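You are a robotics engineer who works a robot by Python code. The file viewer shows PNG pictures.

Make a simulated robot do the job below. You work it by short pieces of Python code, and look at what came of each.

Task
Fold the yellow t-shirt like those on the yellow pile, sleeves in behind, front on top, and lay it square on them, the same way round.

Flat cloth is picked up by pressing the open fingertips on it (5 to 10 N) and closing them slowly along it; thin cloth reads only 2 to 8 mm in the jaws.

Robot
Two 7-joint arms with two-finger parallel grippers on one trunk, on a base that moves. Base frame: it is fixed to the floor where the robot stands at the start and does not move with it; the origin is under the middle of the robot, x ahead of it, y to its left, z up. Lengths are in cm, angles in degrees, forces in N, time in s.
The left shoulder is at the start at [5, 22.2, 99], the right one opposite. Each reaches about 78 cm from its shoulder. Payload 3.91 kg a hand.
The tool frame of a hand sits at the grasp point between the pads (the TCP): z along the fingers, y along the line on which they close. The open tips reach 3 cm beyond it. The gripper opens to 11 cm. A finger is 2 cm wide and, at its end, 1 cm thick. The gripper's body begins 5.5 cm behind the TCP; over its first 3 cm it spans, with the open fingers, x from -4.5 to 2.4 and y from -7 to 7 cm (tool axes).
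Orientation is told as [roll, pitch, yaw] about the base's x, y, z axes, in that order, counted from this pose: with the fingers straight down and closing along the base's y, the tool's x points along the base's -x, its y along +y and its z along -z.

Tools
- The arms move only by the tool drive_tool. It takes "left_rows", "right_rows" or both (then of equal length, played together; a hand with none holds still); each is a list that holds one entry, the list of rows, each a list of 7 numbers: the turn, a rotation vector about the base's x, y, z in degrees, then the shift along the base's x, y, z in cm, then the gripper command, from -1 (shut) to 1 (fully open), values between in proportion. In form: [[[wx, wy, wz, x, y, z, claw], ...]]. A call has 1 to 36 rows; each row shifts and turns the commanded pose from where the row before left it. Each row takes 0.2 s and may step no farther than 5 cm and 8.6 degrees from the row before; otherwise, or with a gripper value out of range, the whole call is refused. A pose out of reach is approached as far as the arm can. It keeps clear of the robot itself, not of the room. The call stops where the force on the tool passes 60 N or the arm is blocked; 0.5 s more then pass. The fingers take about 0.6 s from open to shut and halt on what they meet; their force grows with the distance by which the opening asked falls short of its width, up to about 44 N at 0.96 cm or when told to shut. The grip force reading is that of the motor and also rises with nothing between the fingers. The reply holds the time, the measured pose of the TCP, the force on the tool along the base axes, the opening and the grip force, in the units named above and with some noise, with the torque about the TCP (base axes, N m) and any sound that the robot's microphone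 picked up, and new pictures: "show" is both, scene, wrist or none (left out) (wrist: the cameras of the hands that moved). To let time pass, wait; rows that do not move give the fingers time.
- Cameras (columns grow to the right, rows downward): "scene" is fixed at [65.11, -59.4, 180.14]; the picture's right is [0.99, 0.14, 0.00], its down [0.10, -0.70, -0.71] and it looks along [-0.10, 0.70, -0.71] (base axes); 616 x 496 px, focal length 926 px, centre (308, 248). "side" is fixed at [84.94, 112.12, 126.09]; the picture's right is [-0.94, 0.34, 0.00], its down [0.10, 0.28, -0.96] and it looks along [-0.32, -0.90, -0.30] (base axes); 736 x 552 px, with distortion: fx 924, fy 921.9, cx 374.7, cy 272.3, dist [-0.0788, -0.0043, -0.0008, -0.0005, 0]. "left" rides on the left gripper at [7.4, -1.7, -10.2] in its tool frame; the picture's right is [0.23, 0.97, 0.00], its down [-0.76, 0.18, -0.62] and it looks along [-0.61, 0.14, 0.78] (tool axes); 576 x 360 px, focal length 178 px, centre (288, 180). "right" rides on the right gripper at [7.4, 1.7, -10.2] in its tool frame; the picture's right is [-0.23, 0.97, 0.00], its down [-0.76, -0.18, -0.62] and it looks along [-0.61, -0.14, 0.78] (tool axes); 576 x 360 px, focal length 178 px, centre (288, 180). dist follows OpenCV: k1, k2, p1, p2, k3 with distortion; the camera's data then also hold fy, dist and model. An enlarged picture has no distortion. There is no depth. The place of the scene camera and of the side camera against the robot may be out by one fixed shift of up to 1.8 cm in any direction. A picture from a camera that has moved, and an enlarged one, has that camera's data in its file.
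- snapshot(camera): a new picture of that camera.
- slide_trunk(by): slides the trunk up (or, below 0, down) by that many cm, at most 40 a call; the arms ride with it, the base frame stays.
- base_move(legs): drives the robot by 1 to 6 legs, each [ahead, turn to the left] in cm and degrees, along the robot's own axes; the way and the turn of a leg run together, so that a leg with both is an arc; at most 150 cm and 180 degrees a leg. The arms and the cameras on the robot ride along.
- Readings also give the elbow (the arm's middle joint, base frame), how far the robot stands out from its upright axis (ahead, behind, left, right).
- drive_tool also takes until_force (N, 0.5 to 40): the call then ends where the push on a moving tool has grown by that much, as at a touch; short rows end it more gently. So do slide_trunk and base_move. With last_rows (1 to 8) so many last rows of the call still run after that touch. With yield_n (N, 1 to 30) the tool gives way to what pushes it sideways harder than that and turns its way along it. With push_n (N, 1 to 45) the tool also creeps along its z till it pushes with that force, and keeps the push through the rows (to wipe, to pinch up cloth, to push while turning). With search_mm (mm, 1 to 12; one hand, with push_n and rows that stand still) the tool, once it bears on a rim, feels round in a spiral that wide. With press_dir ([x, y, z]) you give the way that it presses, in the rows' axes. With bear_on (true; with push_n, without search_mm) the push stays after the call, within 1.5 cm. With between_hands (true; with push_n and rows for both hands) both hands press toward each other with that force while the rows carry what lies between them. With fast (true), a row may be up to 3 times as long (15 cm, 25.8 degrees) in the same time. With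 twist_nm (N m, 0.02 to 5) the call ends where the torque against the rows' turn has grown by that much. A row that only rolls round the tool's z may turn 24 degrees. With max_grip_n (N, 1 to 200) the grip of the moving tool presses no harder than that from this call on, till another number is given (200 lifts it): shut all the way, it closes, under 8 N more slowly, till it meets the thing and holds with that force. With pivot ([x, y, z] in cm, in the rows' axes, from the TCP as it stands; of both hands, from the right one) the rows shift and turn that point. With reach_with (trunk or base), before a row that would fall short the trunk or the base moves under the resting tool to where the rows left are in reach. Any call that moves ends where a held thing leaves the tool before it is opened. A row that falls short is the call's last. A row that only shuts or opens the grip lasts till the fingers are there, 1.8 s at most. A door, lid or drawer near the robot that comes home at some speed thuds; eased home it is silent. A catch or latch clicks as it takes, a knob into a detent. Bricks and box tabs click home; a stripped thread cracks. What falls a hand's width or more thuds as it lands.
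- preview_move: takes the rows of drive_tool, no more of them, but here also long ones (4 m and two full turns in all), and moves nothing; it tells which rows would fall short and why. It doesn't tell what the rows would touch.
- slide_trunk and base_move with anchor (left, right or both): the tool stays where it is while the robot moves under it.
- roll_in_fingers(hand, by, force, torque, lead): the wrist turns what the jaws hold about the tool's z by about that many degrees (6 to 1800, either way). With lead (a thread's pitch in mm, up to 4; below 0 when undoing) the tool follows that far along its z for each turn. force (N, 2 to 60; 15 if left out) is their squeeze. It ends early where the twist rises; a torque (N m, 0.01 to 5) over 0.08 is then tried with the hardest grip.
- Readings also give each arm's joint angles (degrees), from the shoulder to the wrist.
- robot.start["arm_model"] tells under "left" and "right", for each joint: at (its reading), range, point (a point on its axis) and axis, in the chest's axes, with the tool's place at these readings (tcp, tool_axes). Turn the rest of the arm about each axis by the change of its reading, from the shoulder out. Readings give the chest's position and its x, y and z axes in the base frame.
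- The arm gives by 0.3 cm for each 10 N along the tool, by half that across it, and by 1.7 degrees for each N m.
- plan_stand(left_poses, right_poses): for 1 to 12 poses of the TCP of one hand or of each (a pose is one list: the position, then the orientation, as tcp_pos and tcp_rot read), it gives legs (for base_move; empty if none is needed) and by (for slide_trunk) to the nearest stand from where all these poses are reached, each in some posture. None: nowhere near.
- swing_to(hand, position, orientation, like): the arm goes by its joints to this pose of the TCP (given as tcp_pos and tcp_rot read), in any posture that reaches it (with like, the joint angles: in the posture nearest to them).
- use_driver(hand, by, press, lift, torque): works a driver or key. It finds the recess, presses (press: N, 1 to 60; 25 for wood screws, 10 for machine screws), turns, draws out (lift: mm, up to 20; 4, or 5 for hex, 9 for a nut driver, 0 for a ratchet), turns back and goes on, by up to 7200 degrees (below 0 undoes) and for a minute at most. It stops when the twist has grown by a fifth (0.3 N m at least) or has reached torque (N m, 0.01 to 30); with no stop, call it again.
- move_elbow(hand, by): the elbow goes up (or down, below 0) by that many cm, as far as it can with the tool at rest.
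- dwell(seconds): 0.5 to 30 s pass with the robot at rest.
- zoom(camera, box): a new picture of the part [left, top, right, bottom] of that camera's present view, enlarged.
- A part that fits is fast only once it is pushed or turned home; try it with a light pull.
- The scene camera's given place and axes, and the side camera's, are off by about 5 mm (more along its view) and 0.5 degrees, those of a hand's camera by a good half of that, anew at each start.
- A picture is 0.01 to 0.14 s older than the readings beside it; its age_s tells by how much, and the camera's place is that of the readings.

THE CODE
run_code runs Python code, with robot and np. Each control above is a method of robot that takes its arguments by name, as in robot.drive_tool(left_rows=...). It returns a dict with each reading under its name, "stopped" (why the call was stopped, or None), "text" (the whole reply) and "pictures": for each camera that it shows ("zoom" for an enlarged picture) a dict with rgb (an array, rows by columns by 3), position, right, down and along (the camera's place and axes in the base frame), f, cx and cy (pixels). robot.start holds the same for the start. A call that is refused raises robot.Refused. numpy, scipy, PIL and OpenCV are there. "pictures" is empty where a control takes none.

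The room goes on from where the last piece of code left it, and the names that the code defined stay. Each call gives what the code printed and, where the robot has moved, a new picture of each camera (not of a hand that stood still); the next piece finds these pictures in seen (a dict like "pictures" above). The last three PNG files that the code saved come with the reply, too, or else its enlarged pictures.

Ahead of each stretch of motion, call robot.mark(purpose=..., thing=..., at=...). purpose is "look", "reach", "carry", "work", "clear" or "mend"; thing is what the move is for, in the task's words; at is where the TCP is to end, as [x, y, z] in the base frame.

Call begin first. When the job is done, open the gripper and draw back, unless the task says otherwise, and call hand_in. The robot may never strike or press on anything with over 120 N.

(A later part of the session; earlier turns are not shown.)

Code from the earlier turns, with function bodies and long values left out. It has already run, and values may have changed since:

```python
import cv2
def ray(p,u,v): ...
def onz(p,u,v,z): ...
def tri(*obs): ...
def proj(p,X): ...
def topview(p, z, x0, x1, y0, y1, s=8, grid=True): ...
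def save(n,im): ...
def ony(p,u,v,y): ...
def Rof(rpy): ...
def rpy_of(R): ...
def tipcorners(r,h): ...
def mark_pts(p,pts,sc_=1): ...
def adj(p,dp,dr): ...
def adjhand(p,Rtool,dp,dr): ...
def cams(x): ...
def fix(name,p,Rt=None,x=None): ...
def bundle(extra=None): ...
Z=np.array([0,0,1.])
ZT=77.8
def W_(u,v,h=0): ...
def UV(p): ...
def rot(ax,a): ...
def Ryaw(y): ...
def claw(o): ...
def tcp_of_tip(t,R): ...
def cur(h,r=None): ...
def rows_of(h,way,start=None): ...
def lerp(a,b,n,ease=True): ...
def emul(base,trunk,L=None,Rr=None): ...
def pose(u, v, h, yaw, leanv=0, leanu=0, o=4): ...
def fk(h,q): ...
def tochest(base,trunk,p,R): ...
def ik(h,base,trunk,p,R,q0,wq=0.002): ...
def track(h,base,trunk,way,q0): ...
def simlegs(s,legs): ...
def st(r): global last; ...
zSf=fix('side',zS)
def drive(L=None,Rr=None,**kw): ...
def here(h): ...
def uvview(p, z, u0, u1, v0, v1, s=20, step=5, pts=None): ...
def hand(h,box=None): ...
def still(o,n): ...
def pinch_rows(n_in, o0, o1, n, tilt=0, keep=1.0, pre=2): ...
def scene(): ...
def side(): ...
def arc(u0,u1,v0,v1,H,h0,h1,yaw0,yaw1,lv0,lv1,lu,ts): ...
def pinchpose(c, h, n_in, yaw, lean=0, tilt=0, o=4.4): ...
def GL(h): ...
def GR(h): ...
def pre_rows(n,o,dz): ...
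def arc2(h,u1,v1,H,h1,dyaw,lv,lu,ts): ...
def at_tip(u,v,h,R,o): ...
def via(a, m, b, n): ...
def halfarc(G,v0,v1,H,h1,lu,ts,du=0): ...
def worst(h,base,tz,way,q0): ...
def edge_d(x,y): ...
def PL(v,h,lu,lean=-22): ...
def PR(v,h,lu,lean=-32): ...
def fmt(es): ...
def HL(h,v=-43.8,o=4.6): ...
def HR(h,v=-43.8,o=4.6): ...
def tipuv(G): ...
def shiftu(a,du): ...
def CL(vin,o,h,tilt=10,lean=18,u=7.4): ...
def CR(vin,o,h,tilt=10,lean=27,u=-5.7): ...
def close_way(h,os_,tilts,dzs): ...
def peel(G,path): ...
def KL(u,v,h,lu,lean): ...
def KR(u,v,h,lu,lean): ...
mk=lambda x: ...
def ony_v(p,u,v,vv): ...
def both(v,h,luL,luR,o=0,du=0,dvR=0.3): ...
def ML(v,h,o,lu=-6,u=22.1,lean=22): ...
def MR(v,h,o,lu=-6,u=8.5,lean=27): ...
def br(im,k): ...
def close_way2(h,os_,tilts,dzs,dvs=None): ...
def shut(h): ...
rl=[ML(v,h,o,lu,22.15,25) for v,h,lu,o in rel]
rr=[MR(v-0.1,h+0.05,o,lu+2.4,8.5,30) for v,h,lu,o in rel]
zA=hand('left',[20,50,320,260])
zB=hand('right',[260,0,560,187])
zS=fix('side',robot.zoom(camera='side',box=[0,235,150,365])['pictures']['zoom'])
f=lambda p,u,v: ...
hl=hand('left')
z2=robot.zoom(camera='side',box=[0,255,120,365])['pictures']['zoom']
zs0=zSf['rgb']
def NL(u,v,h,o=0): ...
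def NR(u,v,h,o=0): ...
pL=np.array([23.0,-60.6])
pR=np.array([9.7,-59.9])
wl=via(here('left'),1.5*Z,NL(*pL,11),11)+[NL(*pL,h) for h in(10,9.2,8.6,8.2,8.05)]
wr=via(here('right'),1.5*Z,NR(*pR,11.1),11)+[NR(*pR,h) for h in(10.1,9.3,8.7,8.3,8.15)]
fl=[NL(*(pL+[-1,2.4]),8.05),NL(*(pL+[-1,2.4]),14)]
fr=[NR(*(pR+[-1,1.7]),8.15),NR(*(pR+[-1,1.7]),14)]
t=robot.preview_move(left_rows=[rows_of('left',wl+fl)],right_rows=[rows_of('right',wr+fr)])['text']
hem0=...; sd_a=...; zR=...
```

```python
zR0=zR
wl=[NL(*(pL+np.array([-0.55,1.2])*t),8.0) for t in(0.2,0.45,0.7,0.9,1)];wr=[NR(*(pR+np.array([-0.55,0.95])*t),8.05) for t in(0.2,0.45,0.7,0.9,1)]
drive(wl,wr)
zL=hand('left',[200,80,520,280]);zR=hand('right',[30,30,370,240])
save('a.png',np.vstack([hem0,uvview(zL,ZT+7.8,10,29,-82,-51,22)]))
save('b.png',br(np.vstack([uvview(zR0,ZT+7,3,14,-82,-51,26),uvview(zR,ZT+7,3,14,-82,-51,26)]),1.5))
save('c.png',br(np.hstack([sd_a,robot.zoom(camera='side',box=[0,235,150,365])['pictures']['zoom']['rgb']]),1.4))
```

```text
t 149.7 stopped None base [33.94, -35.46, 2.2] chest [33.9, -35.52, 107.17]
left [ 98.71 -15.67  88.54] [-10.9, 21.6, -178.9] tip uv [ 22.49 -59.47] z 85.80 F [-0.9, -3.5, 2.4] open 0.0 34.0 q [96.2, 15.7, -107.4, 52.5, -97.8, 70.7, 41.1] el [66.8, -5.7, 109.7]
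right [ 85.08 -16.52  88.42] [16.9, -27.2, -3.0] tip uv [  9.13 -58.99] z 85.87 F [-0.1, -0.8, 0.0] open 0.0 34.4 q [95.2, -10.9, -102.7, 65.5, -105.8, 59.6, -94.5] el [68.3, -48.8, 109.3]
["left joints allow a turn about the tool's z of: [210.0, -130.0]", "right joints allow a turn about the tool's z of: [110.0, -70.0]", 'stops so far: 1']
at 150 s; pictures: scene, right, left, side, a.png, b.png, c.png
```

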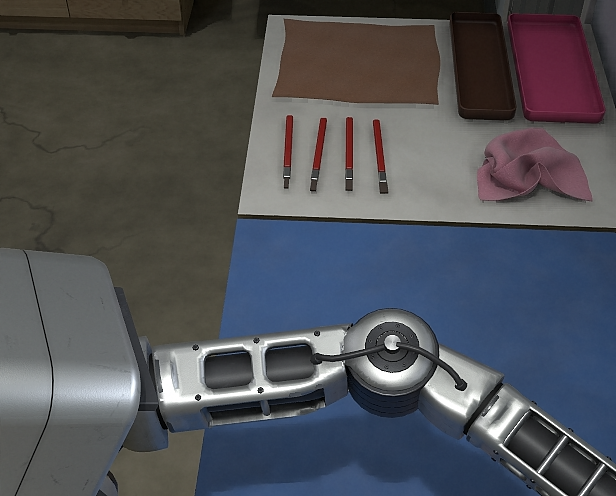

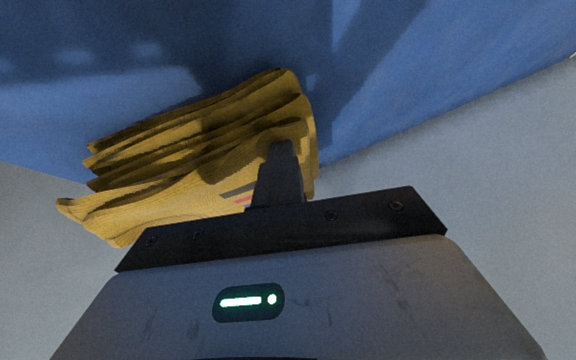

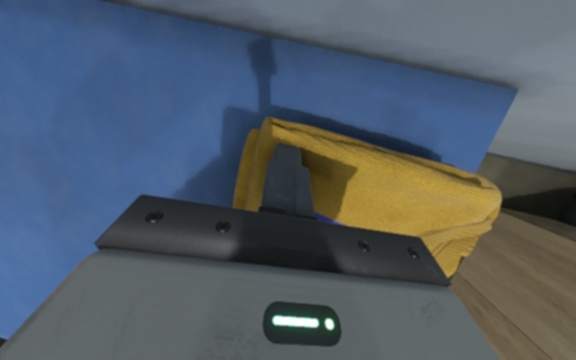

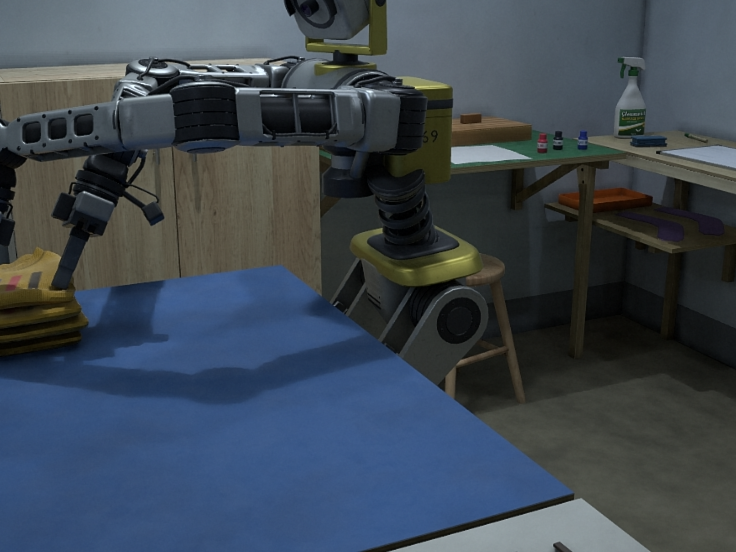

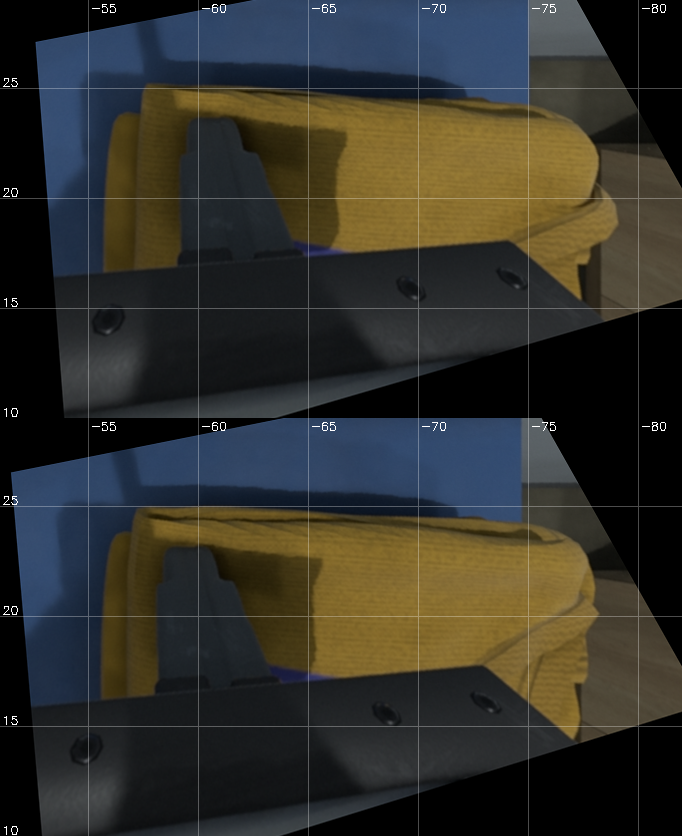

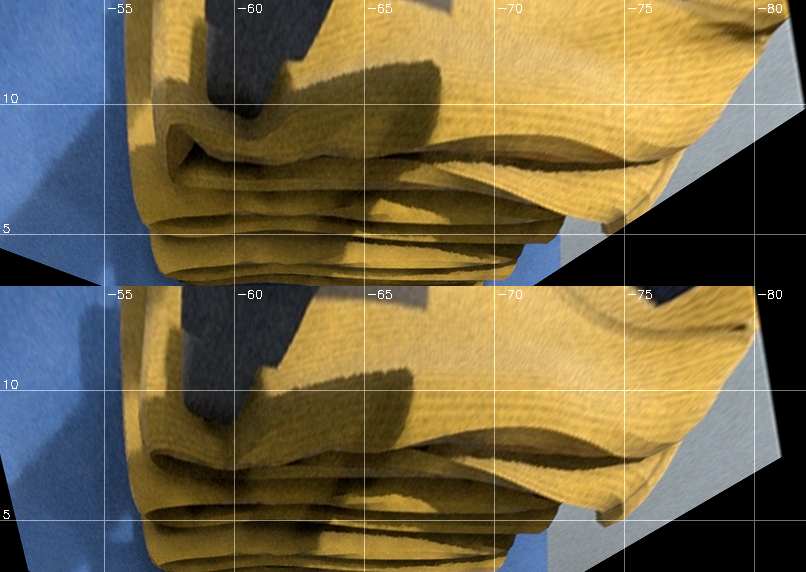

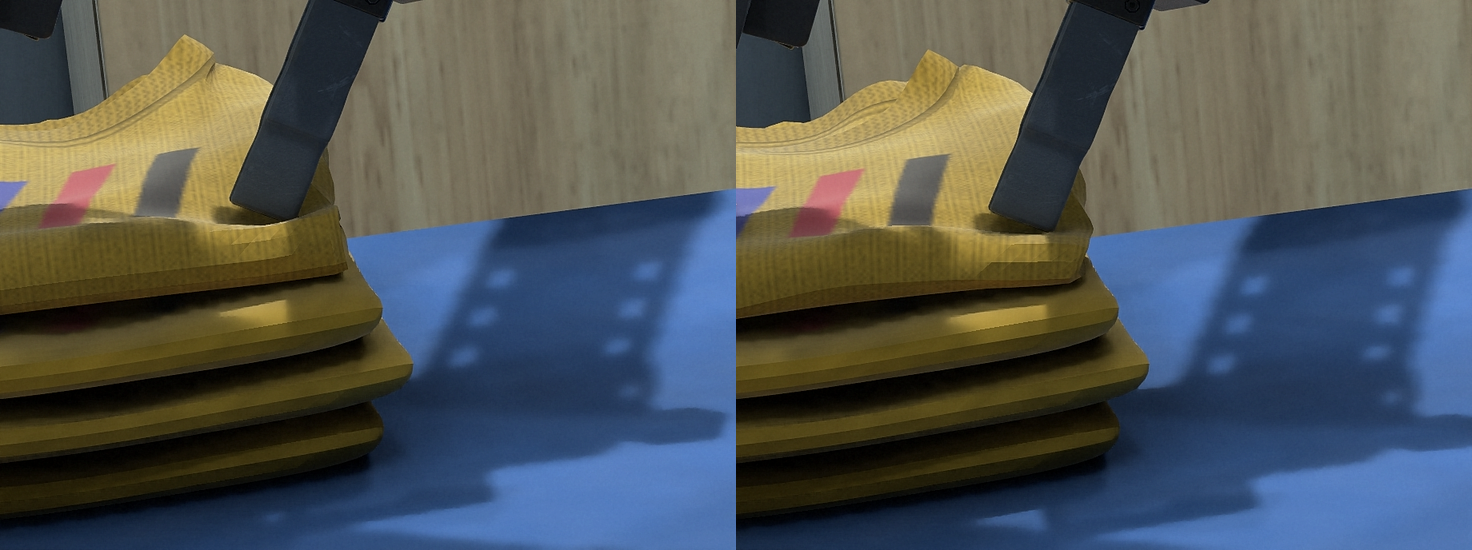

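```python
qL=pL+[-0.6,1.35];qR=pR+[-0.55,1.0]
wl=[NL(*qL,7.85),NL(*qL,7.8),NL(*qL,7.8)];wr=[NR(*qR,7.8),NR(*qR,7.7),NR(*qR,7.7)]
drive(wl,wr)
upL=[NL(*qL,h) for h in(8.3,9.3,10.8,12.6)];upR=[NR(*qR,h) for h in(8.3,9.3,10.8,12.6)]
endL=ML(-54,27,11,10,14,22);endR=MR(-68,27,11,8,-3,28)
wl=upL+[(p,R,o) for p,R,o in via(upL[-1],3*Z,endL,11)];wr=upR+[(p,R,o) for p,R,o in via(upR[-1],3*Z,endR,11)]
t=robot.preview_move(left_rows=[rows_of('left',wl)],right_rows=[rows_of('right',wr)])['text'];print(t)
if t.startswith('every'):
    robot.mark(purpose='clear',thing='yellow pile with the folded t-shirt',at=[float(x) for x in endL[0]])
    drive(wl,wr)
    zA=hand('left',[290,70,500,220]);zB=hand('right',[220,40,440,200])
    save('a.png',np.hstack([uvview(zA,ZT+8.2,2,29,-82,-51,20),uvview(zB,ZT+8.2,2,29,-82,-51,20)]))
    save('b.png',cv2.resize(br(zB['rgb'],1.4),None,fx=1.7,fy=1.7))
    save('c.png',br(robot.zoom(camera='side',box=[0,235,150,365])['pictures']['zoom']['rgb'],1.4))
```

```text
t 150.7 stopped None base [33.95, -35.46, 2.2] chest [33.89, -35.54, 107.17]
left [ 98.57 -15.51  88.42] [-10.9, 21.6, -179.4] tip uv [ 22.36 -59.31] z 85.68 F [-0.5, -3.1, 2.7] open 0.0 34.2 q [96.2, 16.5, -107.5, 53.5, -98.0, 70.3, 41.0] el [66.7, -5.3, 109.7]
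right [ 85.11 -16.44  88.19] [16.8, -26.8, -3.0] tip uv [  9.15 -58.91] z 85.63 F [0.5, -2.4, 3.0] open 0.0 34.7 q [94.8, -11.2, -102.7, 64.7, -105.5, 59.6, -95.1] el [68.2, -48.7, 109.1]
["left joints allow a turn about the tool's z of: [210.0, -130.0]", "right joints allow a turn about the tool's z of: [110.0, -70.0]", 'stops so far: 1']
every row is in reach
t 154.2 stopped None base [33.95, -35.46, 2.2] chest [33.92, -35.49, 107.25]
left [ 89.87 -10.81 107.38] [-10.7, 21.6, -179.3] tip uv [ 14.09 -53.91] z 104.64 F [-0.3, -2.7, 0.4] open 10.96 0.2 q [118.7, 33.4, -102.0, 77.0, -90.0, 90.1, 41.5] el [60.4, 2.6, 119.3]
right [ 73.74 -26.13 107.21] [9.0, -27.9, 0.5] tip uv [ -2.97 -67.94] z 104.59 F [-1.3, -0.9, 0.4] open 11.0 0.1 q [120.3, 6.8, -88.1, 98.2, -87.7, 83.7, -86.9] el [65.5, -58.0, 122.3]
["left joints allow a turn about the tool's z of: [210.0, -130.0]", "right joints allow a turn about the tool's z of: [260.0, -80.0]", 'stops so far: 1']
at 154 s; pictures: scene, right, left, side, a.png, b.png, c.png
```

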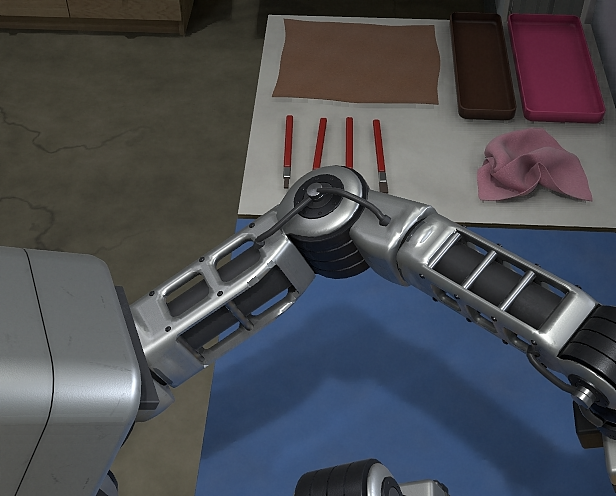

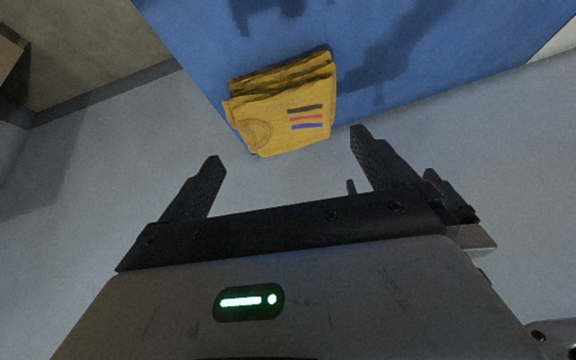

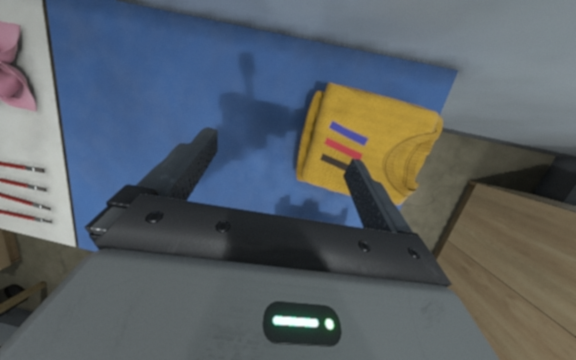

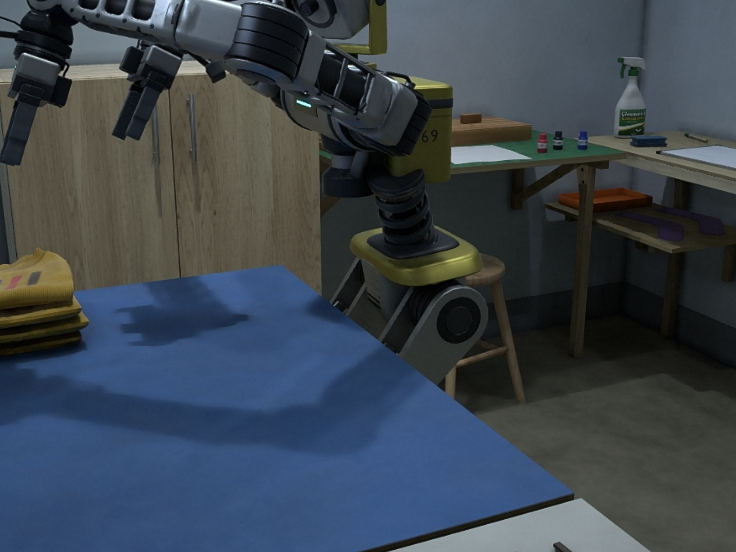

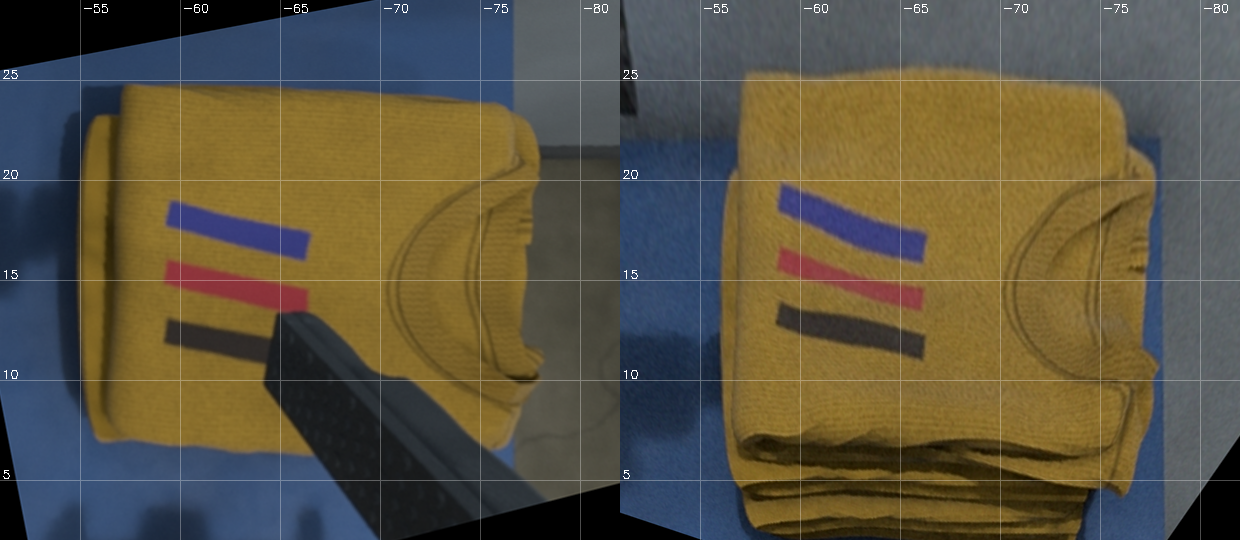

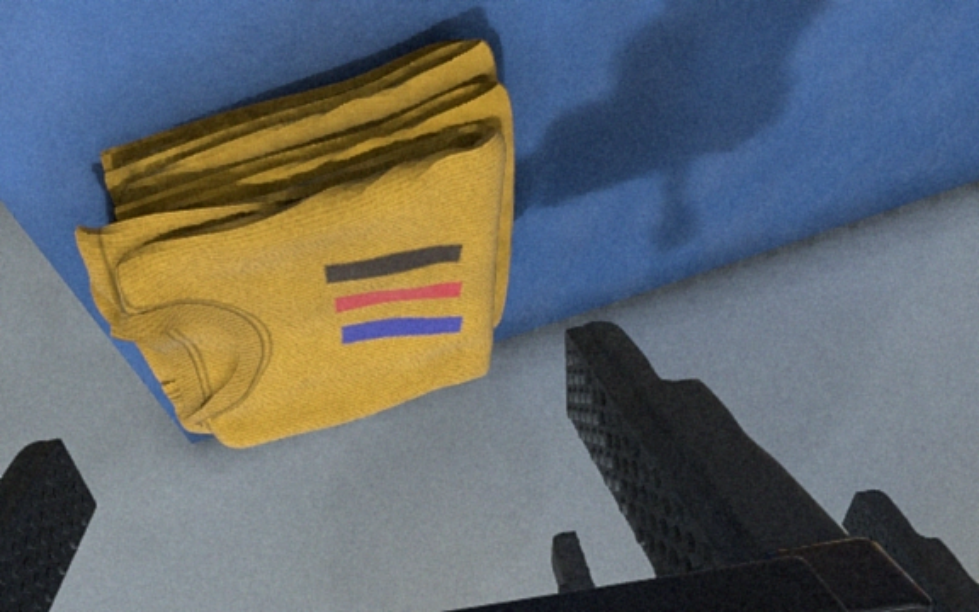

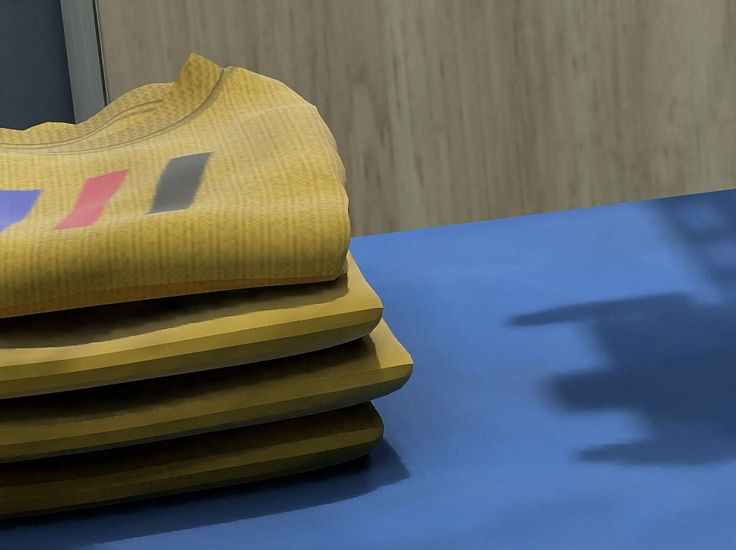

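```python
a=robot.zoom(camera='side',box=[0,235,150,365])['pictures']['zoom']['rgb']
r=robot.dwell(seconds=2)
b=robot.zoom(camera='side',box=[0,235,150,365])['pictures']['zoom']['rgb']
print(np.abs(cv2.GaussianBlur(a,(5,5),0).astype(int)-cv2.GaussianBlur(b,(5,5),0)).max())
save('a.png',br(np.hstack([a,b]),1.3))
```

```text
6
at 156 s; pictures: scene, side, a.png
```

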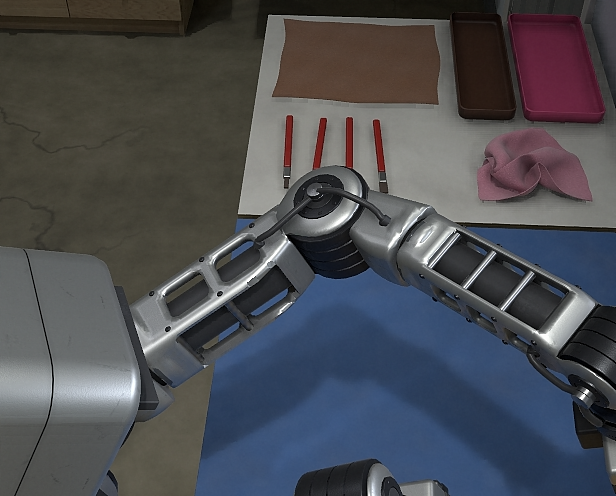

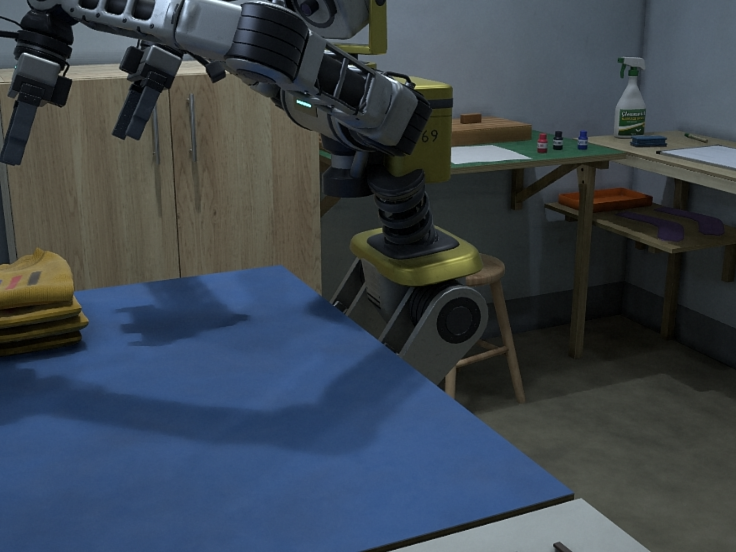

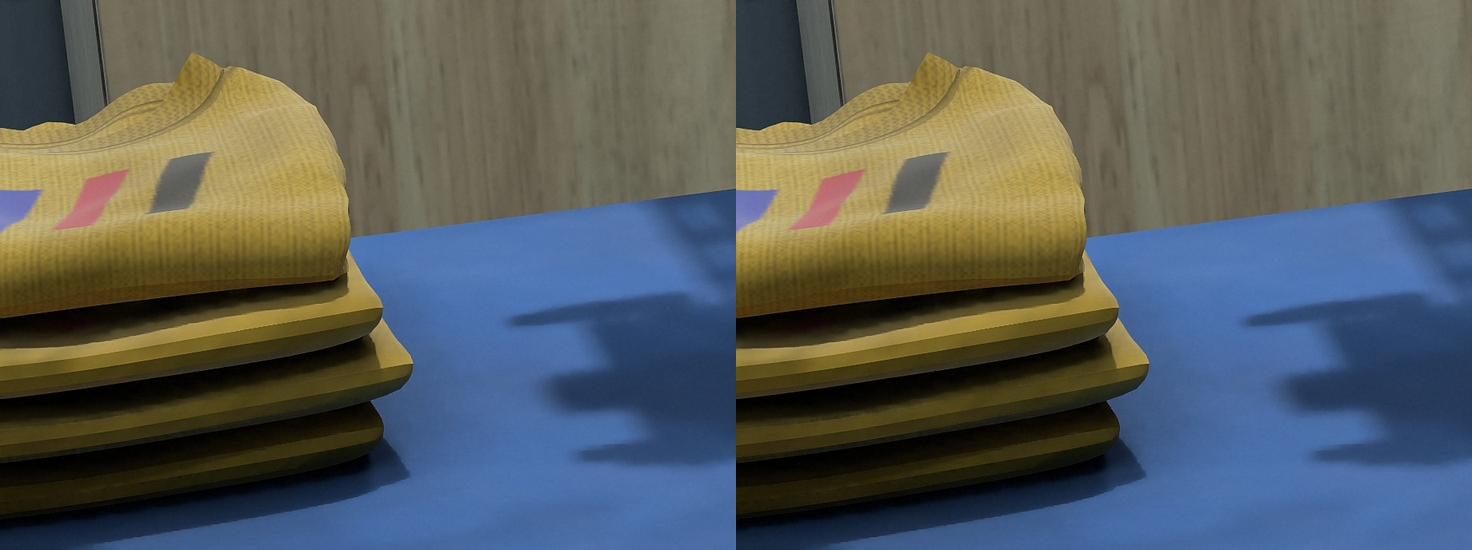

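Request:
hand_in()

```text
Handed in.
```

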